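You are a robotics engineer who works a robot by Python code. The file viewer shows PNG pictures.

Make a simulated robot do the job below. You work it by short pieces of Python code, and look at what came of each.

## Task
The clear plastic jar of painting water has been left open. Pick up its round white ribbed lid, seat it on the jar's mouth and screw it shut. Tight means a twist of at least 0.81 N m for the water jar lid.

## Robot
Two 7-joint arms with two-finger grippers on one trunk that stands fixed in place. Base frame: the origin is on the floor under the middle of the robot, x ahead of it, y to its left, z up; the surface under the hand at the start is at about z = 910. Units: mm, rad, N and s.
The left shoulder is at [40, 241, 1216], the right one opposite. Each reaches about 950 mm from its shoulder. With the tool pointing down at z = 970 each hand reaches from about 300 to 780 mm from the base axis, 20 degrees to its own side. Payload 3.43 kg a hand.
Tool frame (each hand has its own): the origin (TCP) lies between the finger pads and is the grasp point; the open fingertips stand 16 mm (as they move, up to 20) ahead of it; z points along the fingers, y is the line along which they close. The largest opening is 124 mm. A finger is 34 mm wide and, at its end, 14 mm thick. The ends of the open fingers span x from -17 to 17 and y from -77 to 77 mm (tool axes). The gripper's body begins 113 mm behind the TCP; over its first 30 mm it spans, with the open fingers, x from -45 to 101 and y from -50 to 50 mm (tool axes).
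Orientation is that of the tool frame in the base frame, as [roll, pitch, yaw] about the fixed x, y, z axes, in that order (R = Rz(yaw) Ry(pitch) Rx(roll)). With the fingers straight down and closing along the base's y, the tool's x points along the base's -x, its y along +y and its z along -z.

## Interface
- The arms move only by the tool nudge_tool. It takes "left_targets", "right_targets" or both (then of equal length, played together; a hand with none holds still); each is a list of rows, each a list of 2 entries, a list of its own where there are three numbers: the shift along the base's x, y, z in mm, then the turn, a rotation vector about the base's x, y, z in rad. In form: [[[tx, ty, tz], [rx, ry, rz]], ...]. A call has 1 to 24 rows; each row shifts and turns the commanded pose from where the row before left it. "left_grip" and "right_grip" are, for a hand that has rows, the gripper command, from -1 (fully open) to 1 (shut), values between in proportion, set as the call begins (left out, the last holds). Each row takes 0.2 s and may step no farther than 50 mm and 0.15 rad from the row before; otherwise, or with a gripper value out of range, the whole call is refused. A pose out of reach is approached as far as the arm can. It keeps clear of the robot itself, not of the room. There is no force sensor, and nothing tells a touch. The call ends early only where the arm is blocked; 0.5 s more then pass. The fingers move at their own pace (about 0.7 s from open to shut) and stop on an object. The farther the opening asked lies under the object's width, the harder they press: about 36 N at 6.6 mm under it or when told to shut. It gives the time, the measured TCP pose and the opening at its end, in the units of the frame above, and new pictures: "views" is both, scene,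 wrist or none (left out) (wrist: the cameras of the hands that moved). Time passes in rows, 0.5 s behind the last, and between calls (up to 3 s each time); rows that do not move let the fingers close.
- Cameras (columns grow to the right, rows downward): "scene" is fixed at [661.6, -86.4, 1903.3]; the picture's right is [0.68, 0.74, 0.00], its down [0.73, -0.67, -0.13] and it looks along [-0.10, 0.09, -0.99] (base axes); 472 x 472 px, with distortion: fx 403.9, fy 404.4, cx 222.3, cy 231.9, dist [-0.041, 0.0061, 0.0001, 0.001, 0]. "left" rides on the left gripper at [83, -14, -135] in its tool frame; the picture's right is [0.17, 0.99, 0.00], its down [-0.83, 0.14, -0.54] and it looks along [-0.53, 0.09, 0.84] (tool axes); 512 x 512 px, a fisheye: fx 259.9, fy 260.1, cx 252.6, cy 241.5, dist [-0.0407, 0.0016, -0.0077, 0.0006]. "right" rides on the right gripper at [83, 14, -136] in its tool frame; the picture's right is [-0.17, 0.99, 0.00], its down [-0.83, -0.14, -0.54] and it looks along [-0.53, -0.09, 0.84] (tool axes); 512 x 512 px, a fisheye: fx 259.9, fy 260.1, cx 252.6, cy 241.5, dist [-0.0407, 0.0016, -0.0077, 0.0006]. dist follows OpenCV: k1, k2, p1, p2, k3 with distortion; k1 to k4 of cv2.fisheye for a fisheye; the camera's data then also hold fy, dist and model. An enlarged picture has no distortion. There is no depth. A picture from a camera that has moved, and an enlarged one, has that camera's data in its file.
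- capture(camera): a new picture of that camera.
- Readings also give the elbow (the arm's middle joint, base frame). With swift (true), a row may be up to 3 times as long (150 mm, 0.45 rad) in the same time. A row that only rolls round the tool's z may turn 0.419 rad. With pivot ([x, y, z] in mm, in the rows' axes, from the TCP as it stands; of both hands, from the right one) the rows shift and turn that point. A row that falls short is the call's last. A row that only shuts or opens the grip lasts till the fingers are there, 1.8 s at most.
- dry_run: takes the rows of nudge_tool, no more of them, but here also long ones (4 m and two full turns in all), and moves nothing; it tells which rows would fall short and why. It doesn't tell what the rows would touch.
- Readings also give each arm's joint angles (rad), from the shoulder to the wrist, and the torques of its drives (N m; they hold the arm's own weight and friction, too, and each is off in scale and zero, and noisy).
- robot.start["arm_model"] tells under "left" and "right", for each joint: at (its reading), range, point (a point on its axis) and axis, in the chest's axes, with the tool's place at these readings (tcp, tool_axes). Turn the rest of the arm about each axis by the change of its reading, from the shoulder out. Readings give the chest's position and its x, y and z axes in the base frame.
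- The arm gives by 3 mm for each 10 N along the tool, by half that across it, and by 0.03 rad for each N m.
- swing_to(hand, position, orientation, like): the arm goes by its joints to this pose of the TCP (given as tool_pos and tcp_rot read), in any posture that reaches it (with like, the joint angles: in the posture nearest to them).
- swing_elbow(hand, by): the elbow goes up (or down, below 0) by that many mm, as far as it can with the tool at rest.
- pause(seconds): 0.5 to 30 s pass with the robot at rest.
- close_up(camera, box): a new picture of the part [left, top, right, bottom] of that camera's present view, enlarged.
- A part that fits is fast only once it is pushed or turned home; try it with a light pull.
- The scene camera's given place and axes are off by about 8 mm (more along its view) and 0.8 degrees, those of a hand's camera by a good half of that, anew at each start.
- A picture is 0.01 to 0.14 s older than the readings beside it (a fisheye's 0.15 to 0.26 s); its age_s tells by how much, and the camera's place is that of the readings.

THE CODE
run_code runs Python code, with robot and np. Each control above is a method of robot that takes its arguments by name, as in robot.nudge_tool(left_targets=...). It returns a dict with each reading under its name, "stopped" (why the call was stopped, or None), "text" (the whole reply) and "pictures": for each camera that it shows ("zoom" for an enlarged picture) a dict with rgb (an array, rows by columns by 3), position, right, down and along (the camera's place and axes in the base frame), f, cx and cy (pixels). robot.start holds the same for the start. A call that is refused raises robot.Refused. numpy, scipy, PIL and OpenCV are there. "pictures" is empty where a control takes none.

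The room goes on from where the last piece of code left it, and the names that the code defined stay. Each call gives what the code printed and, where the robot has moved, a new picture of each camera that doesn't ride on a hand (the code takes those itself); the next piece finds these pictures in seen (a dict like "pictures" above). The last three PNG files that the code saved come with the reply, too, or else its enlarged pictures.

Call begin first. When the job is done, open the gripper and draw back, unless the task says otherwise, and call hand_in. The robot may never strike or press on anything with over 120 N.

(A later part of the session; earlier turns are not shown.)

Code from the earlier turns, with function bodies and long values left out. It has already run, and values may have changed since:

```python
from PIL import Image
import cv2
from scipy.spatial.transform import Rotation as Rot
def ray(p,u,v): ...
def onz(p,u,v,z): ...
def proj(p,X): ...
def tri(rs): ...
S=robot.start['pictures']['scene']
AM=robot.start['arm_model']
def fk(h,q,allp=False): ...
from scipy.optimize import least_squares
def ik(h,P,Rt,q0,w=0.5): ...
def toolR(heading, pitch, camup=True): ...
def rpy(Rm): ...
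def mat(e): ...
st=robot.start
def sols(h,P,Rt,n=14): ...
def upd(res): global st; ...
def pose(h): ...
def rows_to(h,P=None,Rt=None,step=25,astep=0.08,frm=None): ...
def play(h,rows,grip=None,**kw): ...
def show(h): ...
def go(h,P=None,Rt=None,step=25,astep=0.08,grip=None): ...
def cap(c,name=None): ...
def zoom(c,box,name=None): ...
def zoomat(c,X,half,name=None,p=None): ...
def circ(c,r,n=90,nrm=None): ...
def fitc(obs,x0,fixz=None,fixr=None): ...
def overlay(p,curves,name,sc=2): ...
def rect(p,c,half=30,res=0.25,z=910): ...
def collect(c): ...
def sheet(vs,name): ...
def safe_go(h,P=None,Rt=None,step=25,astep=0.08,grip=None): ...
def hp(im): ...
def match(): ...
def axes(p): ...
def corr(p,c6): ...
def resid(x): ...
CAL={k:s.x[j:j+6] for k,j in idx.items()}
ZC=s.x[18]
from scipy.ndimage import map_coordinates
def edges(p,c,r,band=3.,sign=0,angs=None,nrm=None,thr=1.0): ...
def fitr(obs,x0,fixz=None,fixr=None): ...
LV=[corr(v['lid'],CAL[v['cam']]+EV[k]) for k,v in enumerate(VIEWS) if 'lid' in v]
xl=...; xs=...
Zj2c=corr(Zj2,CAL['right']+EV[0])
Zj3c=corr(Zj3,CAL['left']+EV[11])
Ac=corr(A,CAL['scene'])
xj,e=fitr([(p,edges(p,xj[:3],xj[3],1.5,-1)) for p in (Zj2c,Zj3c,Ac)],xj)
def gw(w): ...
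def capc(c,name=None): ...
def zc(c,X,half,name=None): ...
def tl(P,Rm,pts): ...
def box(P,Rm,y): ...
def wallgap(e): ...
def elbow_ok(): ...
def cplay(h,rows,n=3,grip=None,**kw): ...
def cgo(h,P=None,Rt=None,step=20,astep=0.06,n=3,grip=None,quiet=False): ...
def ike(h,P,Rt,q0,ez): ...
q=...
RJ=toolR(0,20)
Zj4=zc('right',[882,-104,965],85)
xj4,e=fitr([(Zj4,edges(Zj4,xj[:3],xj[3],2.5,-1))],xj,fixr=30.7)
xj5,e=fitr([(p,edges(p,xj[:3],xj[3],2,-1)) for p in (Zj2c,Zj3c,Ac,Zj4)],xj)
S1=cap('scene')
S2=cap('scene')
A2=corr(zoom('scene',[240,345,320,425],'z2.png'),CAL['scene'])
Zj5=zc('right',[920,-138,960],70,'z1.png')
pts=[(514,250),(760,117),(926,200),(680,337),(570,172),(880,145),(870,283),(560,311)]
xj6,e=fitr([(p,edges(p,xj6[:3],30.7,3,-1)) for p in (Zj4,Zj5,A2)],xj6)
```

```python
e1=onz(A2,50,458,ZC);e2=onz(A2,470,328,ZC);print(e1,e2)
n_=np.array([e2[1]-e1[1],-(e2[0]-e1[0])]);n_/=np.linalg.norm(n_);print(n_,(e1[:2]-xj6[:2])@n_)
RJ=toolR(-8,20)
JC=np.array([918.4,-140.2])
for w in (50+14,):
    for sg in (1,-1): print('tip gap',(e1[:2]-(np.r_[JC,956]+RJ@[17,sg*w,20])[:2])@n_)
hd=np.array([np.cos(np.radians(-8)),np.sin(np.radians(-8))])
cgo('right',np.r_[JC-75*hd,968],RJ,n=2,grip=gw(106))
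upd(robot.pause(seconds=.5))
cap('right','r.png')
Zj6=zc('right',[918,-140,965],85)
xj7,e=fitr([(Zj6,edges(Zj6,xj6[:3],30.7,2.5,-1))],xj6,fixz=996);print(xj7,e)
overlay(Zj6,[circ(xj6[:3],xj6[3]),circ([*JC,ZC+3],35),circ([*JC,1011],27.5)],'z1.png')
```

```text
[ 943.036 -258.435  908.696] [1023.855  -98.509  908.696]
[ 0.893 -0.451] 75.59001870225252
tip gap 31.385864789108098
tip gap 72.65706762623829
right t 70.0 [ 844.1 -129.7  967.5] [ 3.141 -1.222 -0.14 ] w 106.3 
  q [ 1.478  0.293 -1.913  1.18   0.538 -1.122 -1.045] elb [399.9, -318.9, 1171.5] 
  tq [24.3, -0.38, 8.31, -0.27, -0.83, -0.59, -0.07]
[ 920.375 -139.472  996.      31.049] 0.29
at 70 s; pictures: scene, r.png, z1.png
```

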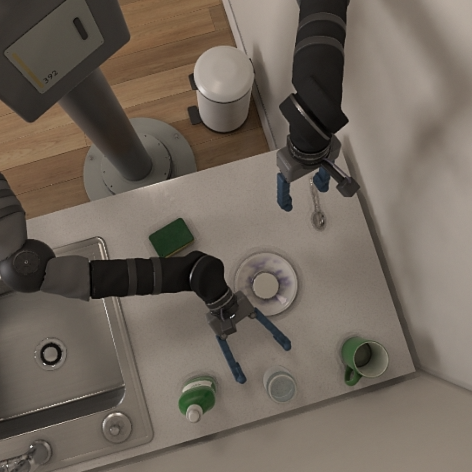

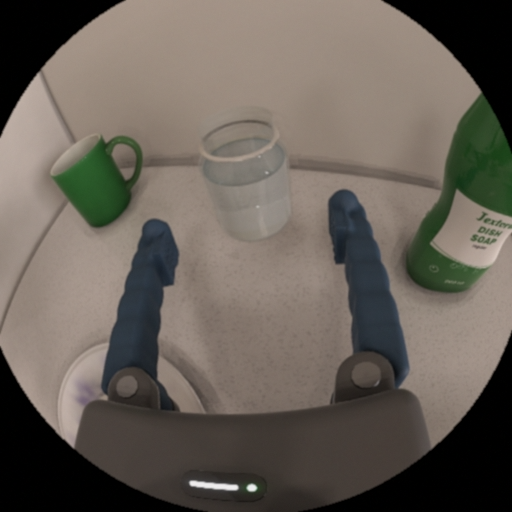

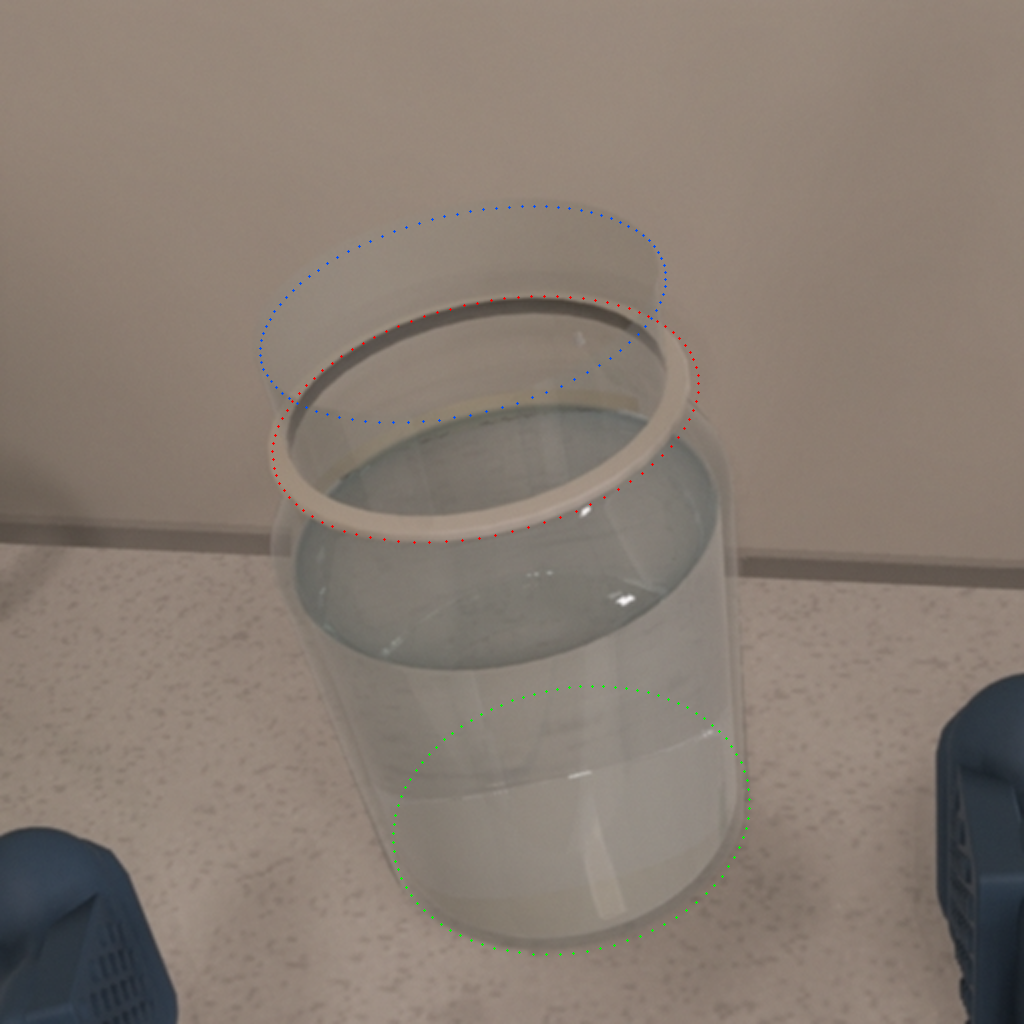

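```python
JC=np.array([919.2,-139.7])
cgo('right',np.r_[JC-35*hd,958],RJ,step=12,n=4)
cgo('right',np.r_[JC+1*hd,956],RJ,step=10,n=4)
upd(robot.pause(seconds=.5))
cap('right','r.png')
Zj7=zc('right',[918,-140,965],125)
xj7,e=fitr([(Zj7,edges(Zj7,[*JC,996],30.7,2.5,-1))],xj6,fixr=30.7);print(xj7,e)
overlay(Zj7,[circ([*JC,996],30.7),circ([*JC,ZC+3],35),circ([*JC,1011],27.5)],'z1.png')
```

```text
right t 71.6 [ 886.1 -135.5  959.3] [ 3.141 -1.222 -0.141] w 106.3 
  q [ 1.447  0.192 -1.927  0.909  0.517 -0.927 -1.14 ] elb [401.6, -284.9, 1157.9] 
  tq [25.79, -0.28, 6.76, -0.8, -0.81, -0.38, -0.11]
right t 72.9 [ 918.8 -140.1  955.6] [-3.139 -1.221 -0.142] w 106.3 
  q [ 1.408  0.063 -1.941  0.585  0.539 -0.71  -1.281] elb [400.9, -235.2, 1145.4] 
  tq [26.46, -0.64, 4.46, -1.57, -0.73, -0.25, -0.03]
[ 919.066 -139.201  996.739   30.7  ] 0.13
at 73 s; pictures: scene, r.png, z1.png
```

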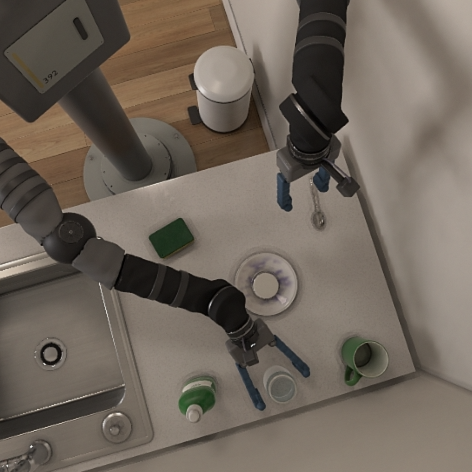

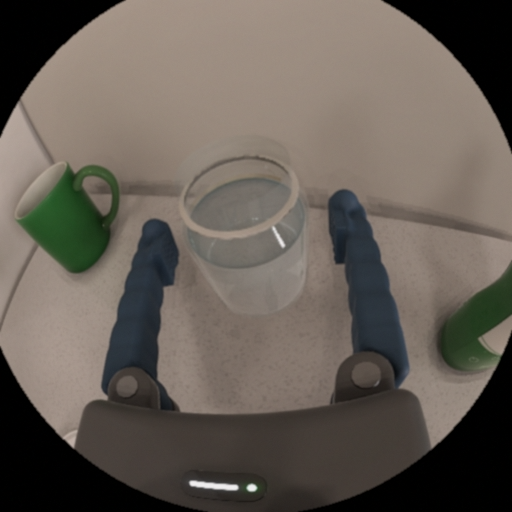

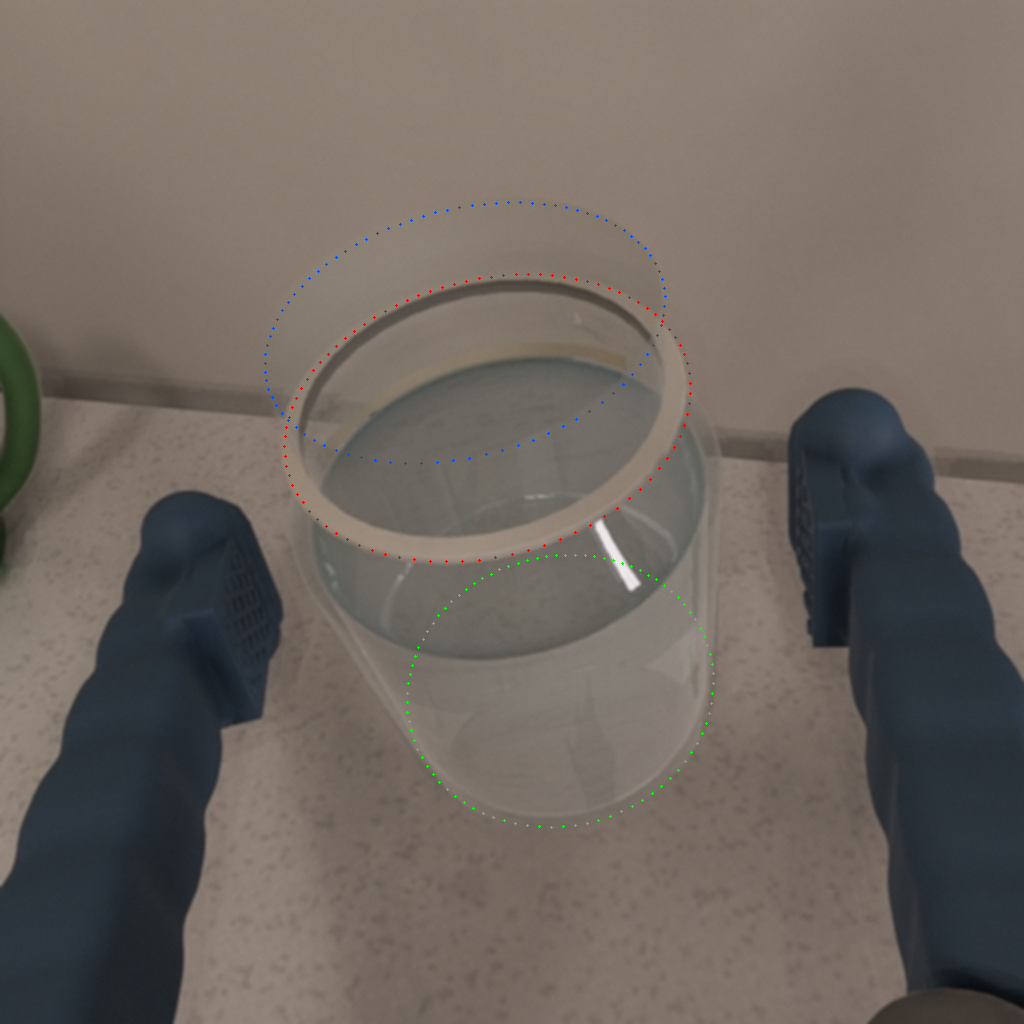

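```python
Z0=[[0,0,0],[0,0,0]]
def setgrip(h,w=None,g=None,n=1):
    g=gw(w) if g is None else g
    upd(robot.nudge_tool(**{h+'_targets':[Z0]*n,h+'_grip':g}));print(h,'width',st[h+'_grip_width'],st[h+'_tool_pos'])
setgrip('right',80);setgrip('right',74);setgrip('right',69);setgrip('right',g=1,n=3);show('right')
upd(robot.pause(seconds=.5))
cap('right','r.png')
Zj8=zc('right',[918,-140,965],125)
xj8,e=fitr([(Zj8,edges(Zj8,[*JC,996.5],30.7,3,-1))],xj6,fixr=30.7);print(xj8,e)
overlay(Zj8,[circ(xj8[:3],30.7),circ([*xj8[:2],ZC+3],35),circ([*xj8[:2],1012],27.5)],'z1.png')
```

```text
right width 80.1 [918.8, -140.0, 955.7]
right width 73.9 [918.8, -140.0, 955.7]
right width 68.7 [918.8, -140.1, 955.7]
right width 68.7 [918.8, -140.0, 955.7]
right t 76.2 [ 918.8 -140.   955.7] [-3.139 -1.221 -0.142] w 68.7 
  q [ 1.408  0.063 -1.941  0.583  0.538 -0.712 -1.279] elb [400.9, -235.2, 1145.4] 
  tq [26.83, -0.58, 4.53, -1.36, -0.63, -0.33, -0.09]
[ 918.875 -138.112  996.833   30.7  ] 0.19
at 77 s; pictures: scene, r.png, z1.png
```

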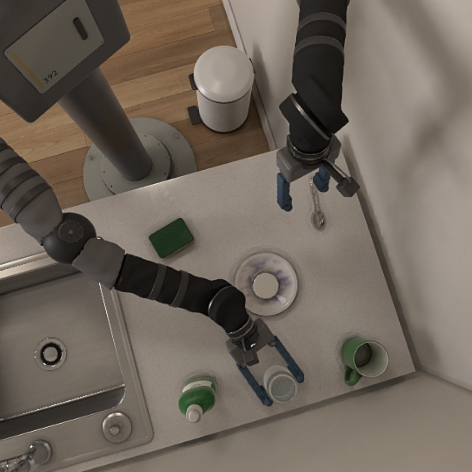

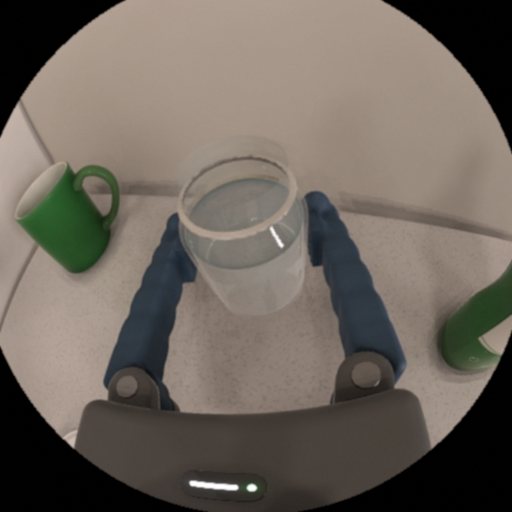

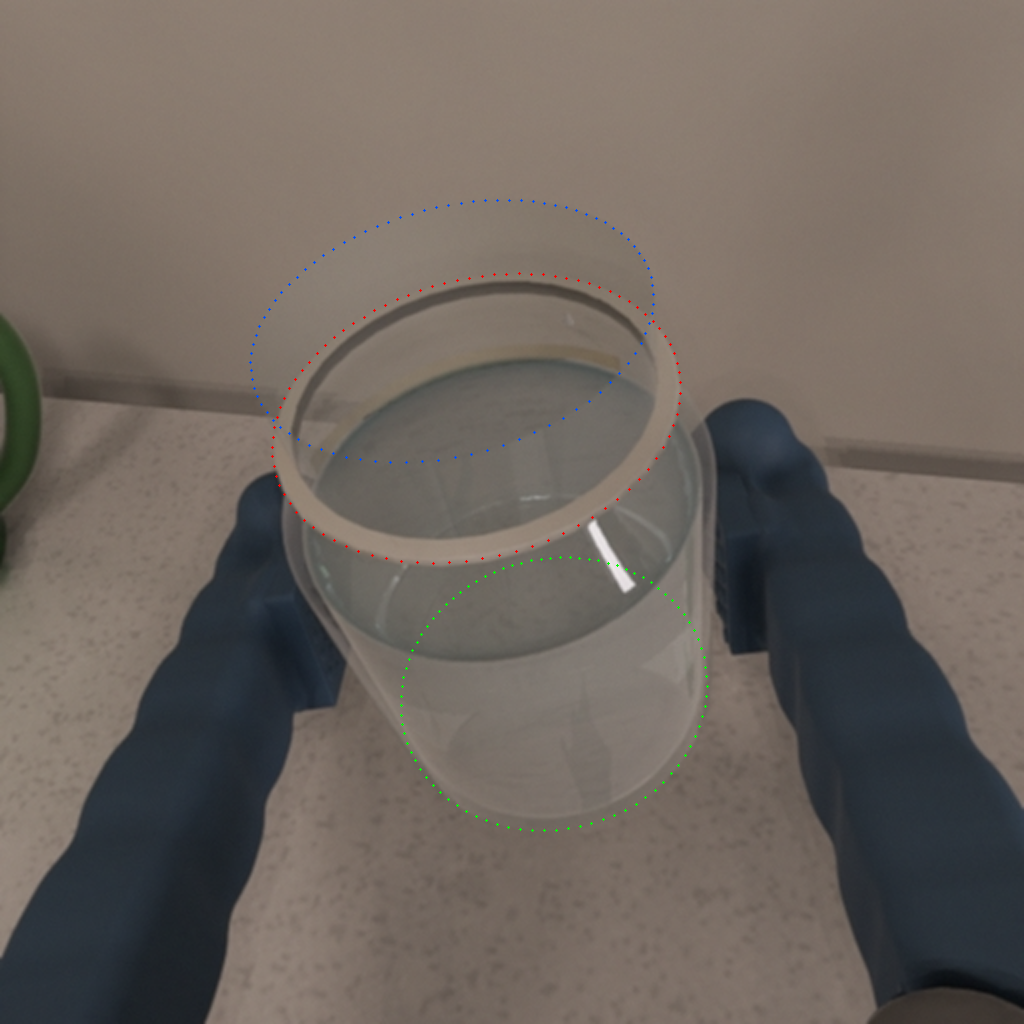

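```python
Pg,Rg=pose('right');Zg0=Zj8
bead_tool=Rg.T@(xj8[:3]-Pg);print(bead_tool)
cgo('right',Pg+[-6,1,18],None,step=4,n=6)
upd(robot.pause(seconds=.5))
def jarview(name='z1.png'):
    P,Rm=pose('right');c=P+Rm@bead_tool
    Zz=zc('right',c-[0,0,31],125)
    x_,e=fitr([(Zz,edges(Zz,c,30.7,3,-1))],np.r_[c,30.7],fixr=30.7);print('bead',x_,e,'pred',c)
    overlay(Zz,[circ(c,30.7),circ(c-[0,0,85],35),circ(c+[0,0,16],27.5)],name);return Zz,x_
jarview()
```

```text
[ 38.576  -1.917 -14.273]
right t 78.1 [ 911.9 -138.6  974.1] [-3.139 -1.221 -0.142] w 68.7 
  q [ 1.459  0.108 -1.965  0.709  0.579 -0.785 -1.244] elb [403.9, -250.8, 1162.6] 
  tq [29.67, 0.12, 6.37, -1.6, -1.02, -0.59, -0.14]
bead [ 913.159 -137.303 1015.001   30.7  ] 0.17 pred [ 912.175 -136.812 1015.533]
at 79 s; pictures: scene, z1.png
```

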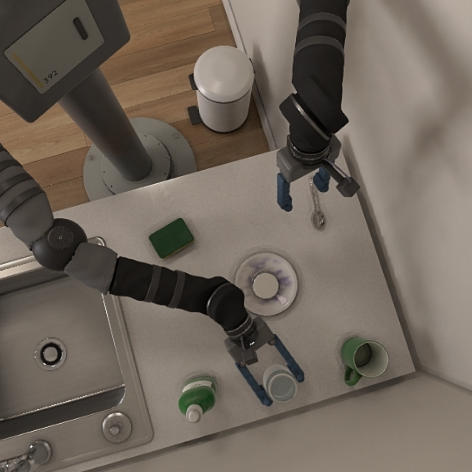

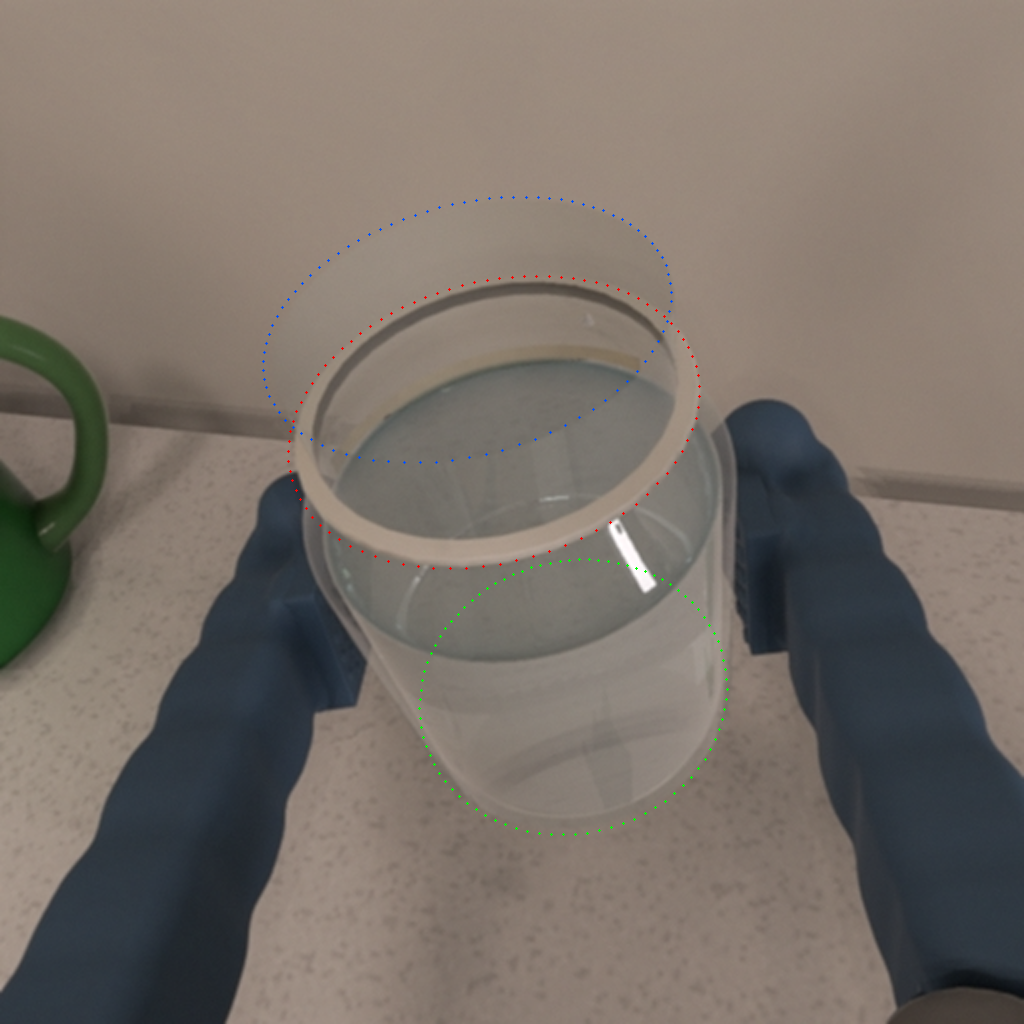

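```python
def Rz(deg): return Rot.from_euler('z',deg,degrees=True).as_matrix()
cgo('right',[880,-135,998],Rg,step=7,n=6)
cgo('right',[760,-125,998],Rg,step=9,n=5)
cgo('right',[660,-90,998],Rz(6)@Rg,step=9,n=4)
jarview()
```

```text
right t 80.2 [ 881.2 -134.8  996.7] [-3.139 -1.221 -0.142] w 68.7 
  q [ 1.52   0.232 -1.927  1.009  0.595 -0.986 -1.161] elb [404.5, -299.7, 1184.7] 
  tq [28.27, 0.59, 8.4, -0.69, -1.35, -0.76, -0.09]
right t 84.4 [ 758.6 -125.   998.8] [-3.138 -1.221 -0.145] w 68.7 
  q [ 1.532  0.443 -1.89   1.613  0.639 -1.466 -0.902] elb [382.4, -371.0, 1194.7] 
  tq [23.87, 0.48, 10.84, 0.89, -1.58, -1.1, -0.03]
right t 88.7 [660.1 -89.6 997.8] [-3.133 -1.22  -0.04 ] w 68.7 
  q [ 1.51   0.513 -1.89   1.962  0.653 -1.705 -0.782] elb [374.7, -394.4, 1185.6] 
  tq [21.62, 0.17, 10.26, 2.07, -1.6, -1.19, -0.08]
bead [ 658.533  -89.284 1039.656   30.7  ] 0.59 pred [ 660.01   -87.801 1038.937]
at 89 s; pictures: scene, z1.png
```

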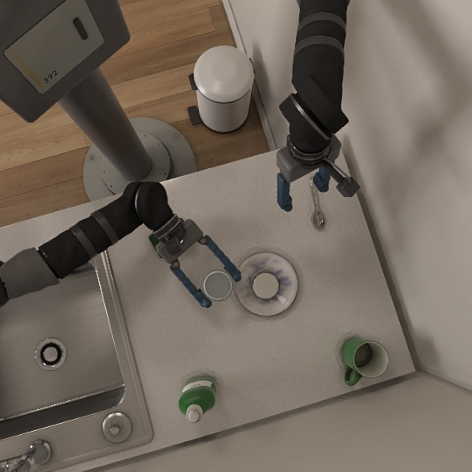

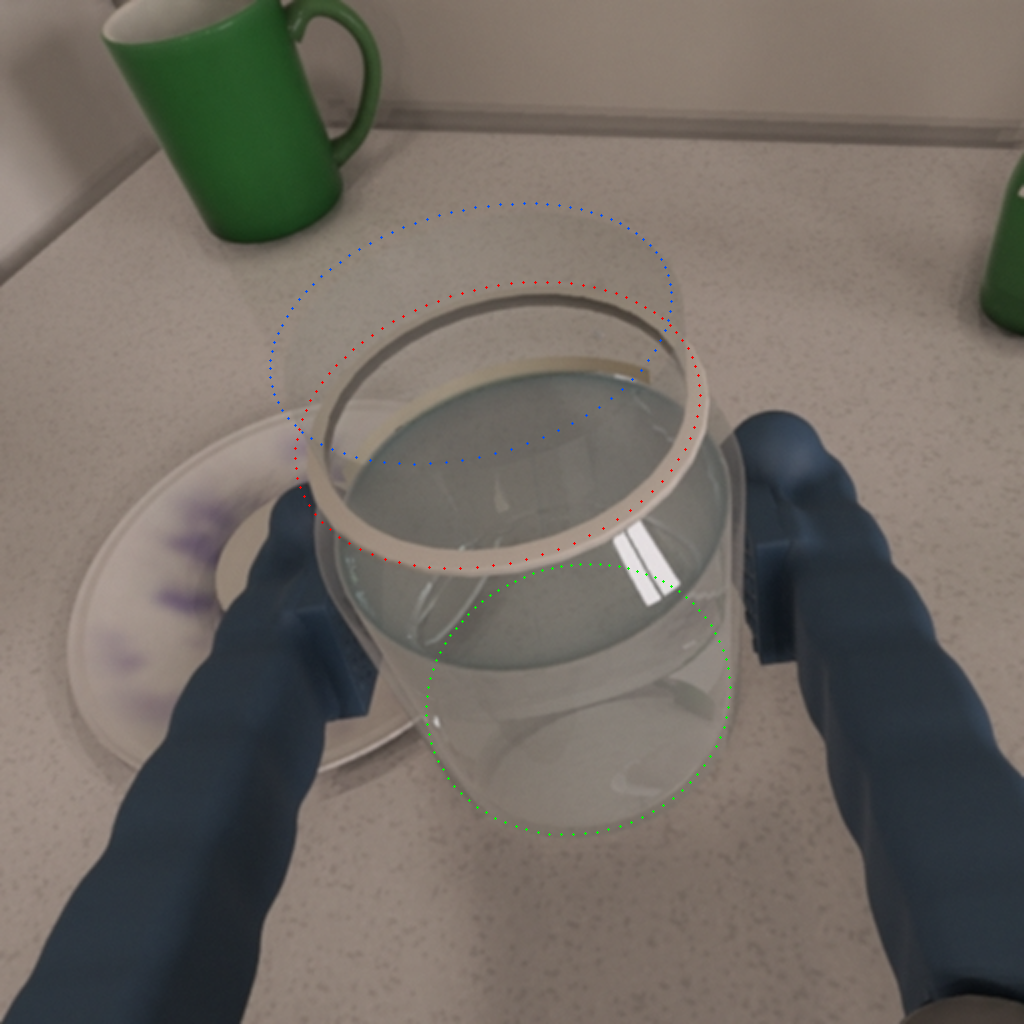

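```python
RH=Rz(20)@Rg
cgo('right',[600,0,998],Rz(16)@Rg,step=9,n=4)
cgo('right',[590,40,990],RH,step=9,n=5)
cgo('right',[590,40,962],RH,step=6,n=5)
upd(robot.pause(seconds=.5));show('right')
jarview();cap('left','l.png')
```

```text
right t 92.5 [600.5  -0.1 997.8] [-3.137 -1.219  0.138] w 68.7 
  q [ 1.478  0.393 -1.876  2.059  0.653 -1.784 -0.773] elb [387.1, -355.0, 1173.8] 
  tq [20.64, -0.08, 10.04, 2.85, -1.77, -1.1, -0.11]
right t 94.1 [589.2  40.5 988.1] [-3.131 -1.223  0.195] w 68.7 
  q [ 1.468  0.312 -1.894  2.025  0.627 -1.765 -0.77 ] elb [394.9, -326.5, 1168.6] 
  tq [19.72, -0.73, 10.26, 2.5, -1.71, -1.17, -0.06]
right t 95.7 [592.2  39.5 963. ] [ 3.14  -1.218  0.216] w 68.7 
  q [ 1.435  0.307 -1.929  1.99   0.565 -1.726 -0.768] elb [394.4, -324.3, 1155.9] 
  tq [20.43, -0.22, 9.98, 3.09, -1.57, -1.11, -0.14]
right t 96.2 [592.2  39.5 963.1] [ 3.14  -1.216  0.216] w 68.7 
  q [ 1.436  0.309 -1.929  1.99   0.567 -1.724 -0.768] elb [392.1, -324.8, 1155.7] 
  tq [20.39, -0.05, 10.19, 2.73, -1.66, -1.19, -0.1]
bead [ 591.644   40.348 1005.14    30.7  ] 0.25 pred [ 591.804   41.399 1004.231]
at 96 s; pictures: scene, z1.png, l.png
```

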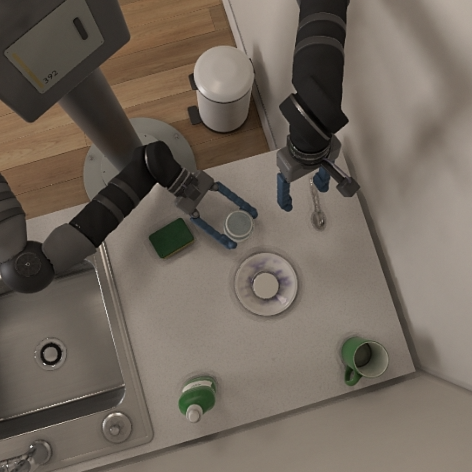

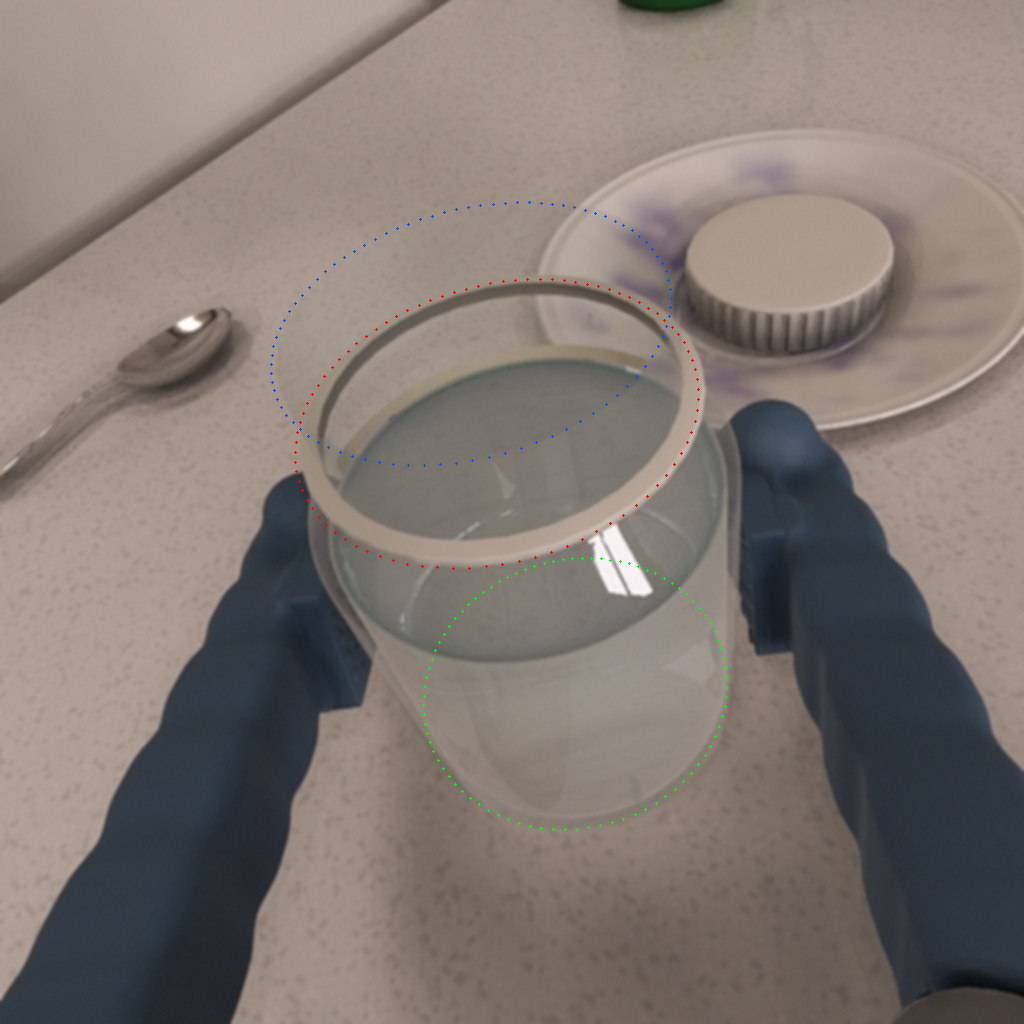

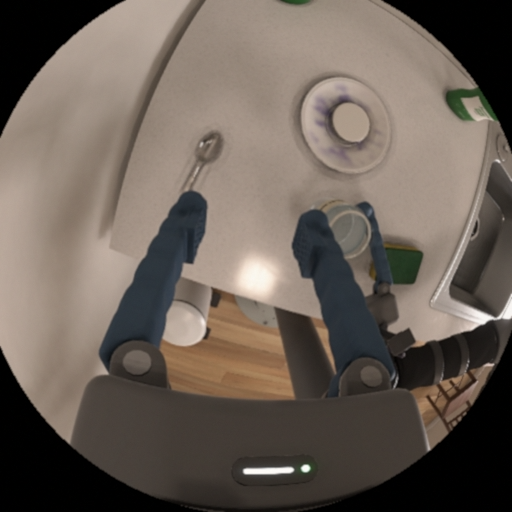

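```python
def nud(h,d=(0,0,0),rv=(0,0,0),n=1,grip=None,**kw):
    return play(h,[[(np.array(d,float)/n).tolist(),(np.array(rv,float)/n).tolist()]]*n,grip,**kw)
def tq(n=4):
    a=[]
    for i in range(n):
        upd(robot.pause(seconds=.5));a.append(st['left_joint torques']+st['right_joint torques'])
    return np.mean(a,0).reshape(2,7)
print(Rot.from_matrix(RH@pose('right')[1].T).as_rotvec())
for dz in (-3,-2,-1.5,-1.5,-1):
    nud('right',(0,0,dz));t_=tq(2);print(dz,st['right_tool_pos'],st['right_tcp_rot'],t_[1])
jarview()
```

```text
[ 0.002 -0.005 -0.005]
-3 [590.4, 40.0, 961.3] [3.14, -1.216, 0.216] [20.31  -0.56  10.205  2.95  -1.635 -1.14  -0.095]
-2 [590.5, 40.7, 959.6] [3.14, -1.216, 0.216] [20.3   -0.345 10.44   2.83  -1.655 -1.17  -0.07 ]
-1.5 [590.3, 38.6, 957.1] [3.14, -1.216, 0.216] [20.145 -0.46  10.18   2.81  -1.65  -1.145 -0.085]
-1.5 [590.0, 40.6, 956.3] [3.14, -1.218, 0.216] [19.4   -0.38   9.705  3.095 -1.405 -0.945 -0.07 ]
-1 [590.0, 40.6, 956.3] [3.14, -1.218, 0.216] [18.965 -0.37   9.32   2.725 -1.15  -0.81  -0.095]
bead [ 587.386   39.71  1000.346   30.7  ] 1.07 pred [589.524  42.481 997.431]
at 104 s; pictures: scene, z1.png
```

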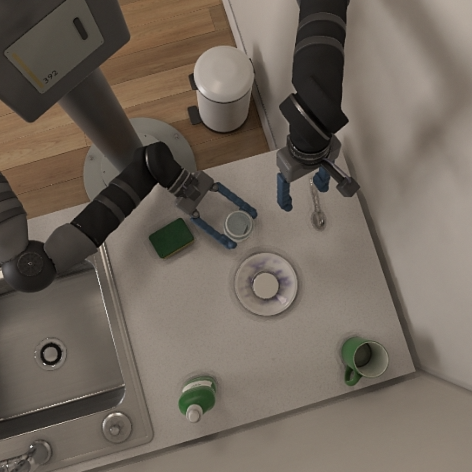

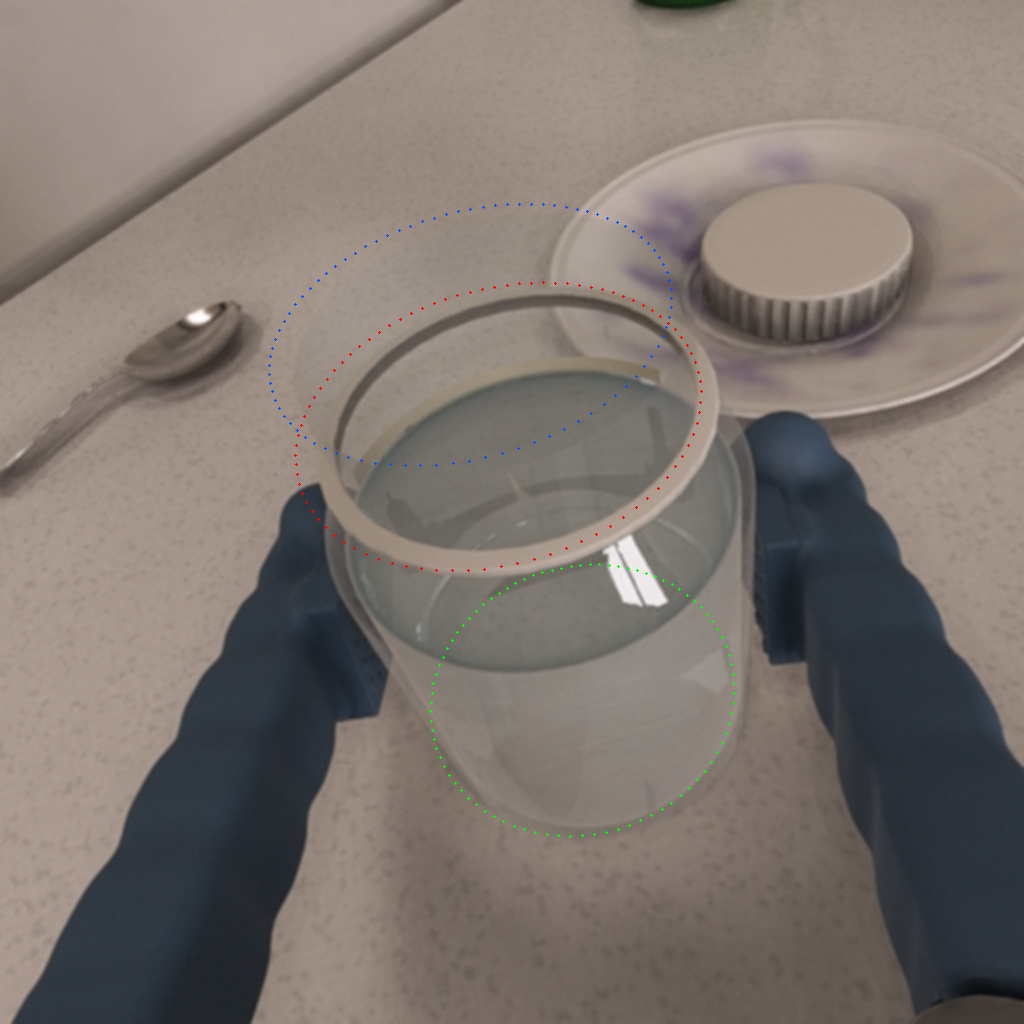

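```python
nud('right',(0,0,-1));t_=tq(3);print(st['right_tool_pos'],t_[1]);TQR0=t_[1]
Zl5=zc('right',[737,-6,922],50,'z1.png')
def stain(p):
    im=p['rgb'].astype(np.float32)+3;return cv2.GaussianBlur(np.log(im[...,2]/im[...,1]),(0,0),2)
use=[LV[i] for i in (1,2,3,4,5)]+[Zl5];ST=[stain(p) for p in use]
for r_ in (42,46,50,55,60):
    sc=[]
    zs=np.arange(908,930,.5)
    for z_ in zs:
        pts=np.vstack([circ([xs[0],xs[1],z_+0.3*dr],r_+dr,180) for dr in (-2,0,2)]);V=[]
        for p,g in zip(use,ST):
            uv=proj(p,pts);v=map_coordinates(g,[uv[:,1],uv[:,0]],order=1,mode='nearest');V.append(np.clip(v-np.median(v),-.1,.3))
        C=np.corrcoef(V);sc.append(C[np.triu_indices(len(V),1)].mean())
    print(r_,zs[np.argmax(sc)],np.max(sc).round(2))
xl5,e=fitr([(Zl5,edges(Zl5,xl[:3],30.6,3,-1))],xl,fixz=929.);print(xl5,e)
overlay(Zl5,[circ(xl5[:3],xl5[3]),circ(xl5[:3]-[0,0,15],xl5[3]),circ(xl5[:3]-[0,0,18],xl5[3])],'z1.png')
```

```text
[590.3, 40.2, 956.3] [17.467  0.873  7.773  2.043 -0.37  -0.61  -0.1  ]
42 919.0 0.77
46 920.5 0.87
50 921.5 0.93
55 923.0 0.95
60 925.0 0.91
[738.853  -5.425 929.     30.761] 0.14
at 106 s; pictures: scene, z1.png
```

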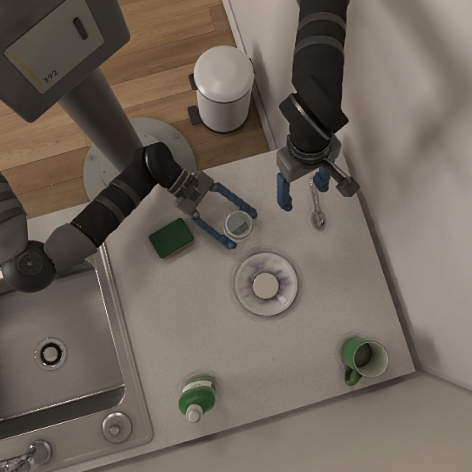

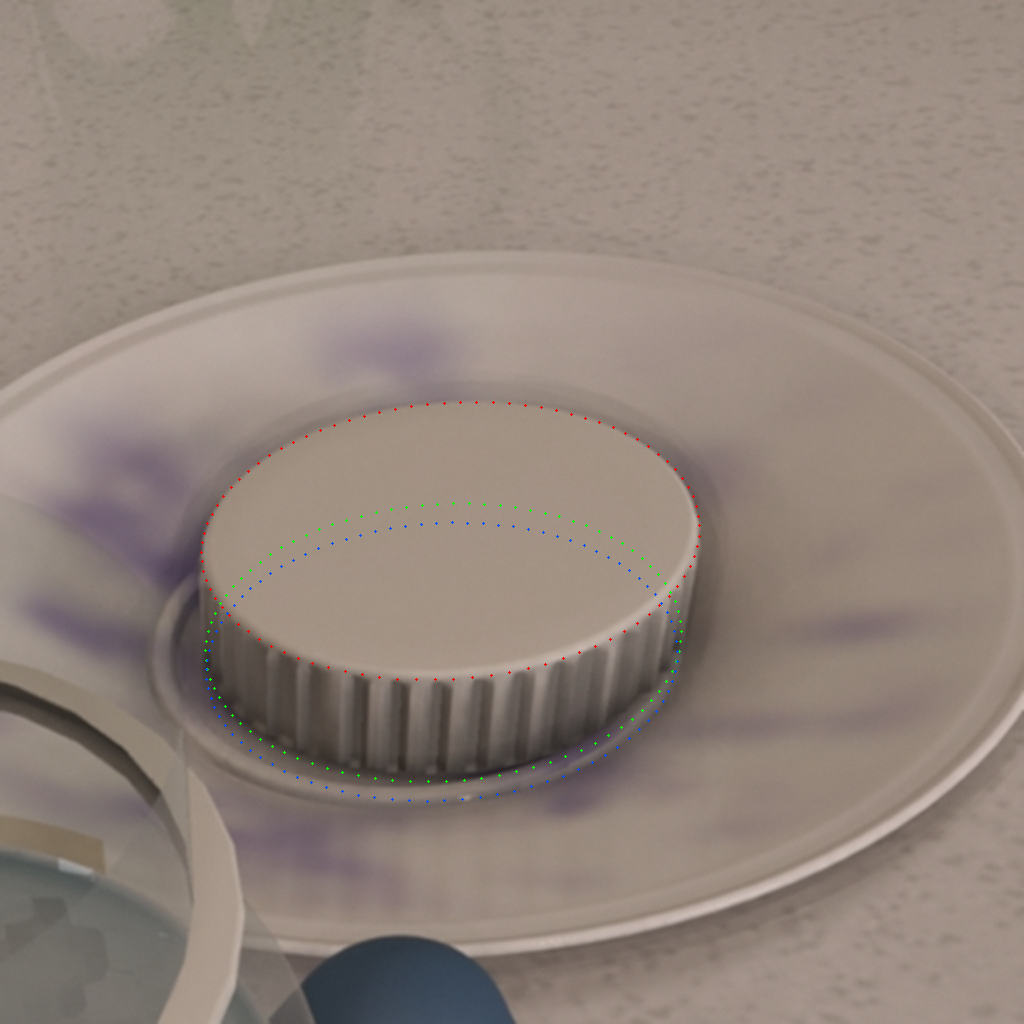

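```python
RL=toolR(-25,75,True)
LC=np.array([737.6,-6.2,927.3])
TIP=np.array([-7,0,12.5])
PL=LC-RL@TIP;print(PL)
q,e=ik('left',PL,RL,st['left_joint angles']);print(q,e,fk('left',q,True)[2][3])
cgo('left',[715,40,1090],RL,grip=gw(72))
cgo('left',PL+[0,0,30],RL,step=15)
upd(robot.pause(seconds=.5));show('left')
Zl6=zc('left',[737,-6,925],110)
x6,e=fitr([(Zl6,edges(Zl6,xl[:3],30.6,3,-1))],xl,fixz=929.);print(x6,e)
P,Rm=pose('left')
overlay(Zl6,[circ(x6[:3],x6[3]),box(P,Rm,36),box(P,Rm,-36)],'z1.png')
Zr6=zc('right',[737,-6,935],65)
overlay(Zr6,[circ(xl5[:3],xl5[3]),box(P,Rm,36),box(P,Rm,-36)],'z2.png')
```

```text
[740.796  -7.69  941.186]
[ 1.477 -0.019 -1.459  0.664 -2.244  1.564 -0.211] 0.004365421641446138 [ 404.926  203.785 1183.665]
left t 108.9 [ 716.7   41.  1089.9] [ 3.138 -0.262 -0.435] w 71.7 
  q [ 1.705  0.175 -1.475  0.937 -2.185  1.808 -0.234] elb [402.8, 277.1, 1268.9] 
  tq [18.44, 0.04, 6.25, -1.24, 0.05, -0.12, 0.26]
left t 112.1 [741.1  -7.3 971.2] [ 3.138 -0.26  -0.435] w 71.7 
  q [ 1.518 -0.017 -1.452  0.665 -2.239  1.614 -0.234] elb [404.2, 202.0, 1199.6] 
  tq [18.39, -0.75, 4.67, -0.44, -0.06, -0.31, 0.29]
left t 112.6 [741.1  -7.4 971.2] [ 3.138 -0.26  -0.435] w 71.7 
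  q [ 1.518 -0.016 -1.452  0.668 -2.241  1.613 -0.232] elb [404.2, 202.0, 1199.6] 
  tq [18.1, -0.05, 4.61, -0.19, 0.02, -0.24, 0.28]
[736.378  -6.852 929.     30.398] 0.18
at 113 s; pictures: scene, z1.png, z2.png
```

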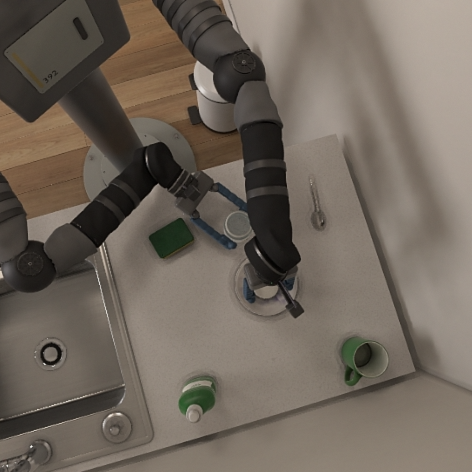

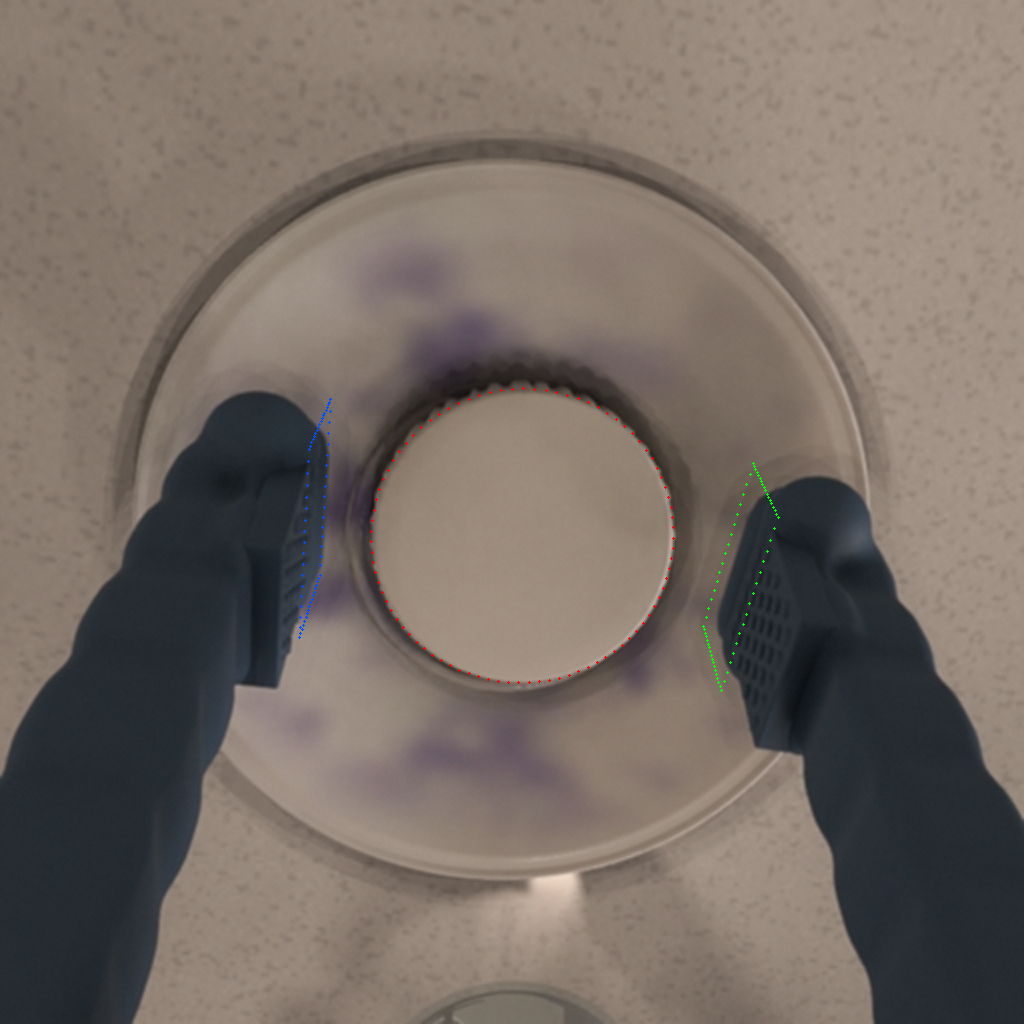

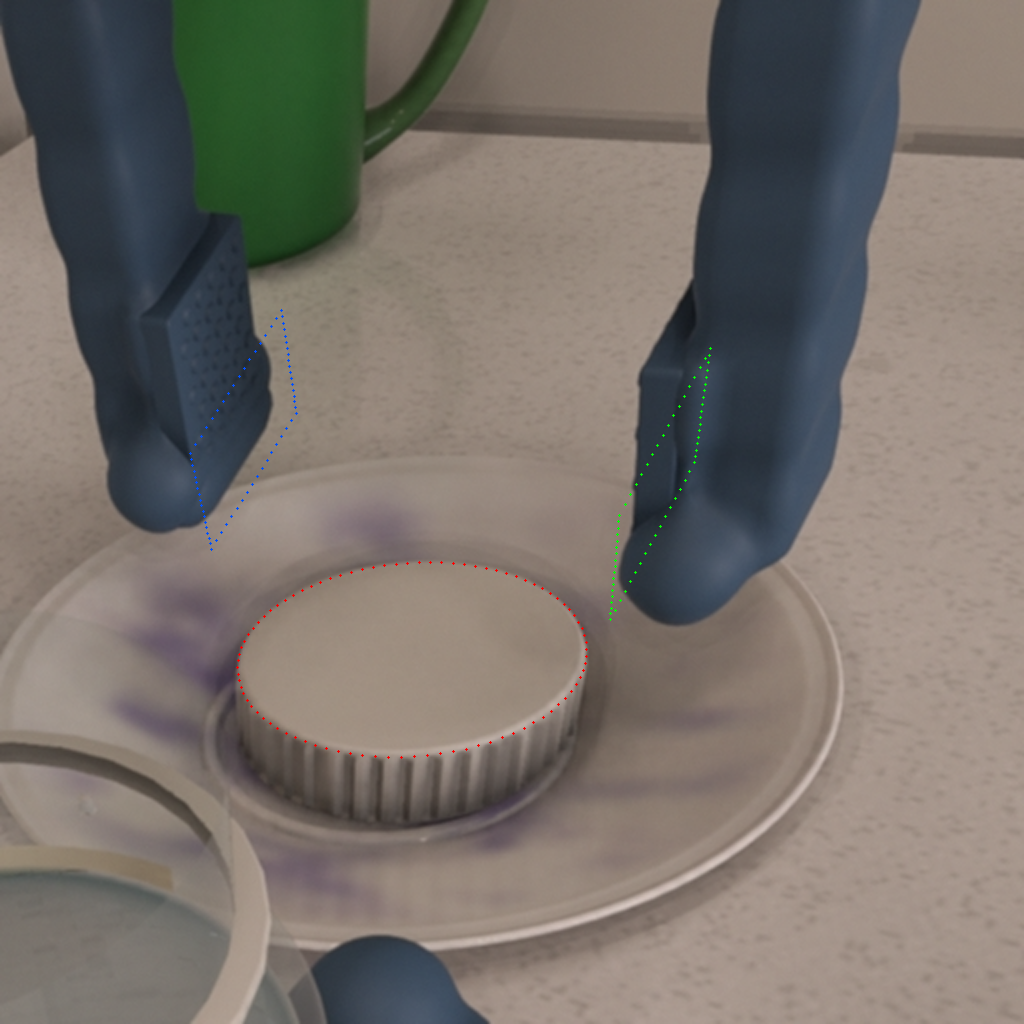

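```python
h2=lambda u,v:((u+.5)/2-.5,(v+.5)/2-.5)
def f(x):
    a_,b_,c_=x
    return np.r_[proj(Zr6,tl(P,Rm,[[-a_,b_,c_]]))[0]-h2(680,566),proj(Zr6,tl(P,Rm,[[-a_,-b_,c_]]))[0]-h2(160,480),
      proj(Zl6,tl(P,Rm,[[a_,-b_,c_]]))[0]-h2(258,452),proj(Zl6,tl(P,Rm,[[a_,b_,c_]]))[0]-h2(820,530)]
s2=least_squares(f,[10,43,12]);print(s2.x,s2.fun)
LC=np.array([737.2,-6.4,927.3]);PL=LC-RL@TIP
cgo('left',PL+[0,0,7],RL,step=6,n=6,grip=gw(68))
for dz in (0,-2,-1.5):
    nud('left',(0,0,dz));t_=tq(3);print(dz,st['left_tool_pos'],t_[0])
P,Rm=pose('left')
Zr6=zc('right',[737,-6,935],55,'z2.png');Zl6=zc('left',[737,-6,925],110,'z1.png')
```

```text
[12.469 45.558 10.066] [ 5.303 -4.452  2.921 -1.781 -0.255 -5.985 -3.899 -4.462]
left t 114.0 [739.9  -8.7 947.9] [-3.134 -0.262 -0.436] w 68.0 
  q [ 1.485 -0.016 -1.459  0.677 -2.251  1.576 -0.206] elb [405.1, 205.0, 1187.0] 
  tq [17.95, -1.03, 4.8, -0.27, 0.09, -0.14, 0.3]
0 [739.8, -8.7, 947.9] [18.547 -0.557  4.67  -0.603  0.02  -0.193  0.297]
-2 [739.2, -7.5, 946.1] [18.623 -0.507  4.86  -0.597  0.013 -0.197  0.233]
-1.5 [740.4, -7.9, 944.7] [18.507 -0.723  4.78  -0.797  0.03  -0.22   0.267]
at 120 s; pictures: scene, z2.png, z1.png
```

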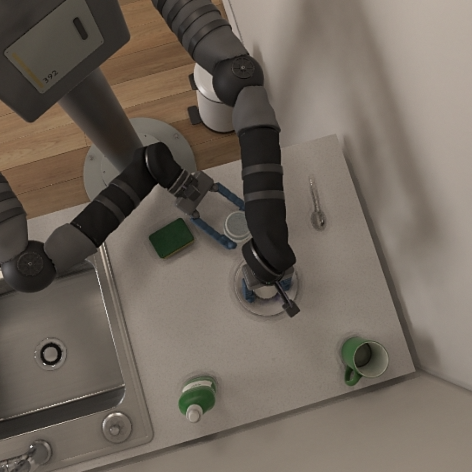

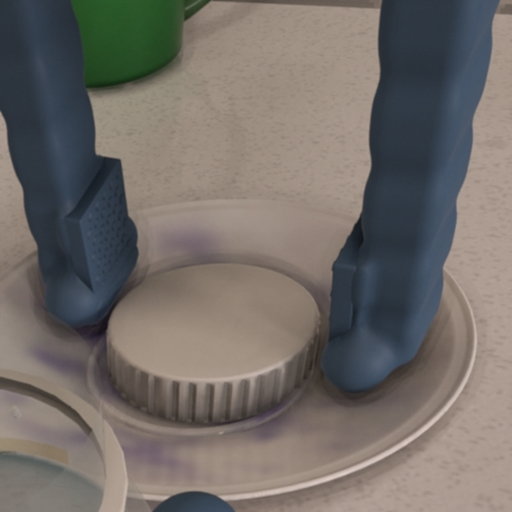

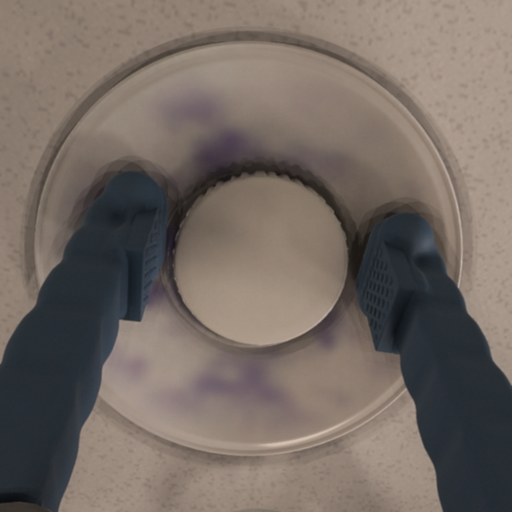

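```python
base=t_[0].copy()
for i in range(7):
    nud('left',(0,0,-1));t_=tq(3);print(st['left_tool_pos'],t_[0])
    if base[0]-t_[0][0]>0.8: break
Zr6=zc('right',[737,-6,935],55,'z2.png');Zl6=zc('left',[737,-6,925],110,'z1.png')
```

```text
[740.5, -9.4, 944.3] [18.397 -0.69   4.83  -0.387 -0.01  -0.233  0.213]
[740.3, -7.4, 943.3] [18.5   -0.98   4.783 -0.587  0.013 -0.267  0.243]
[740.2, -7.4, 942.9] [17.47  -0.867  4.243 -0.673  0.037  0.017  0.19 ]
at 126 s; pictures: scene, z2.png, z1.png
```

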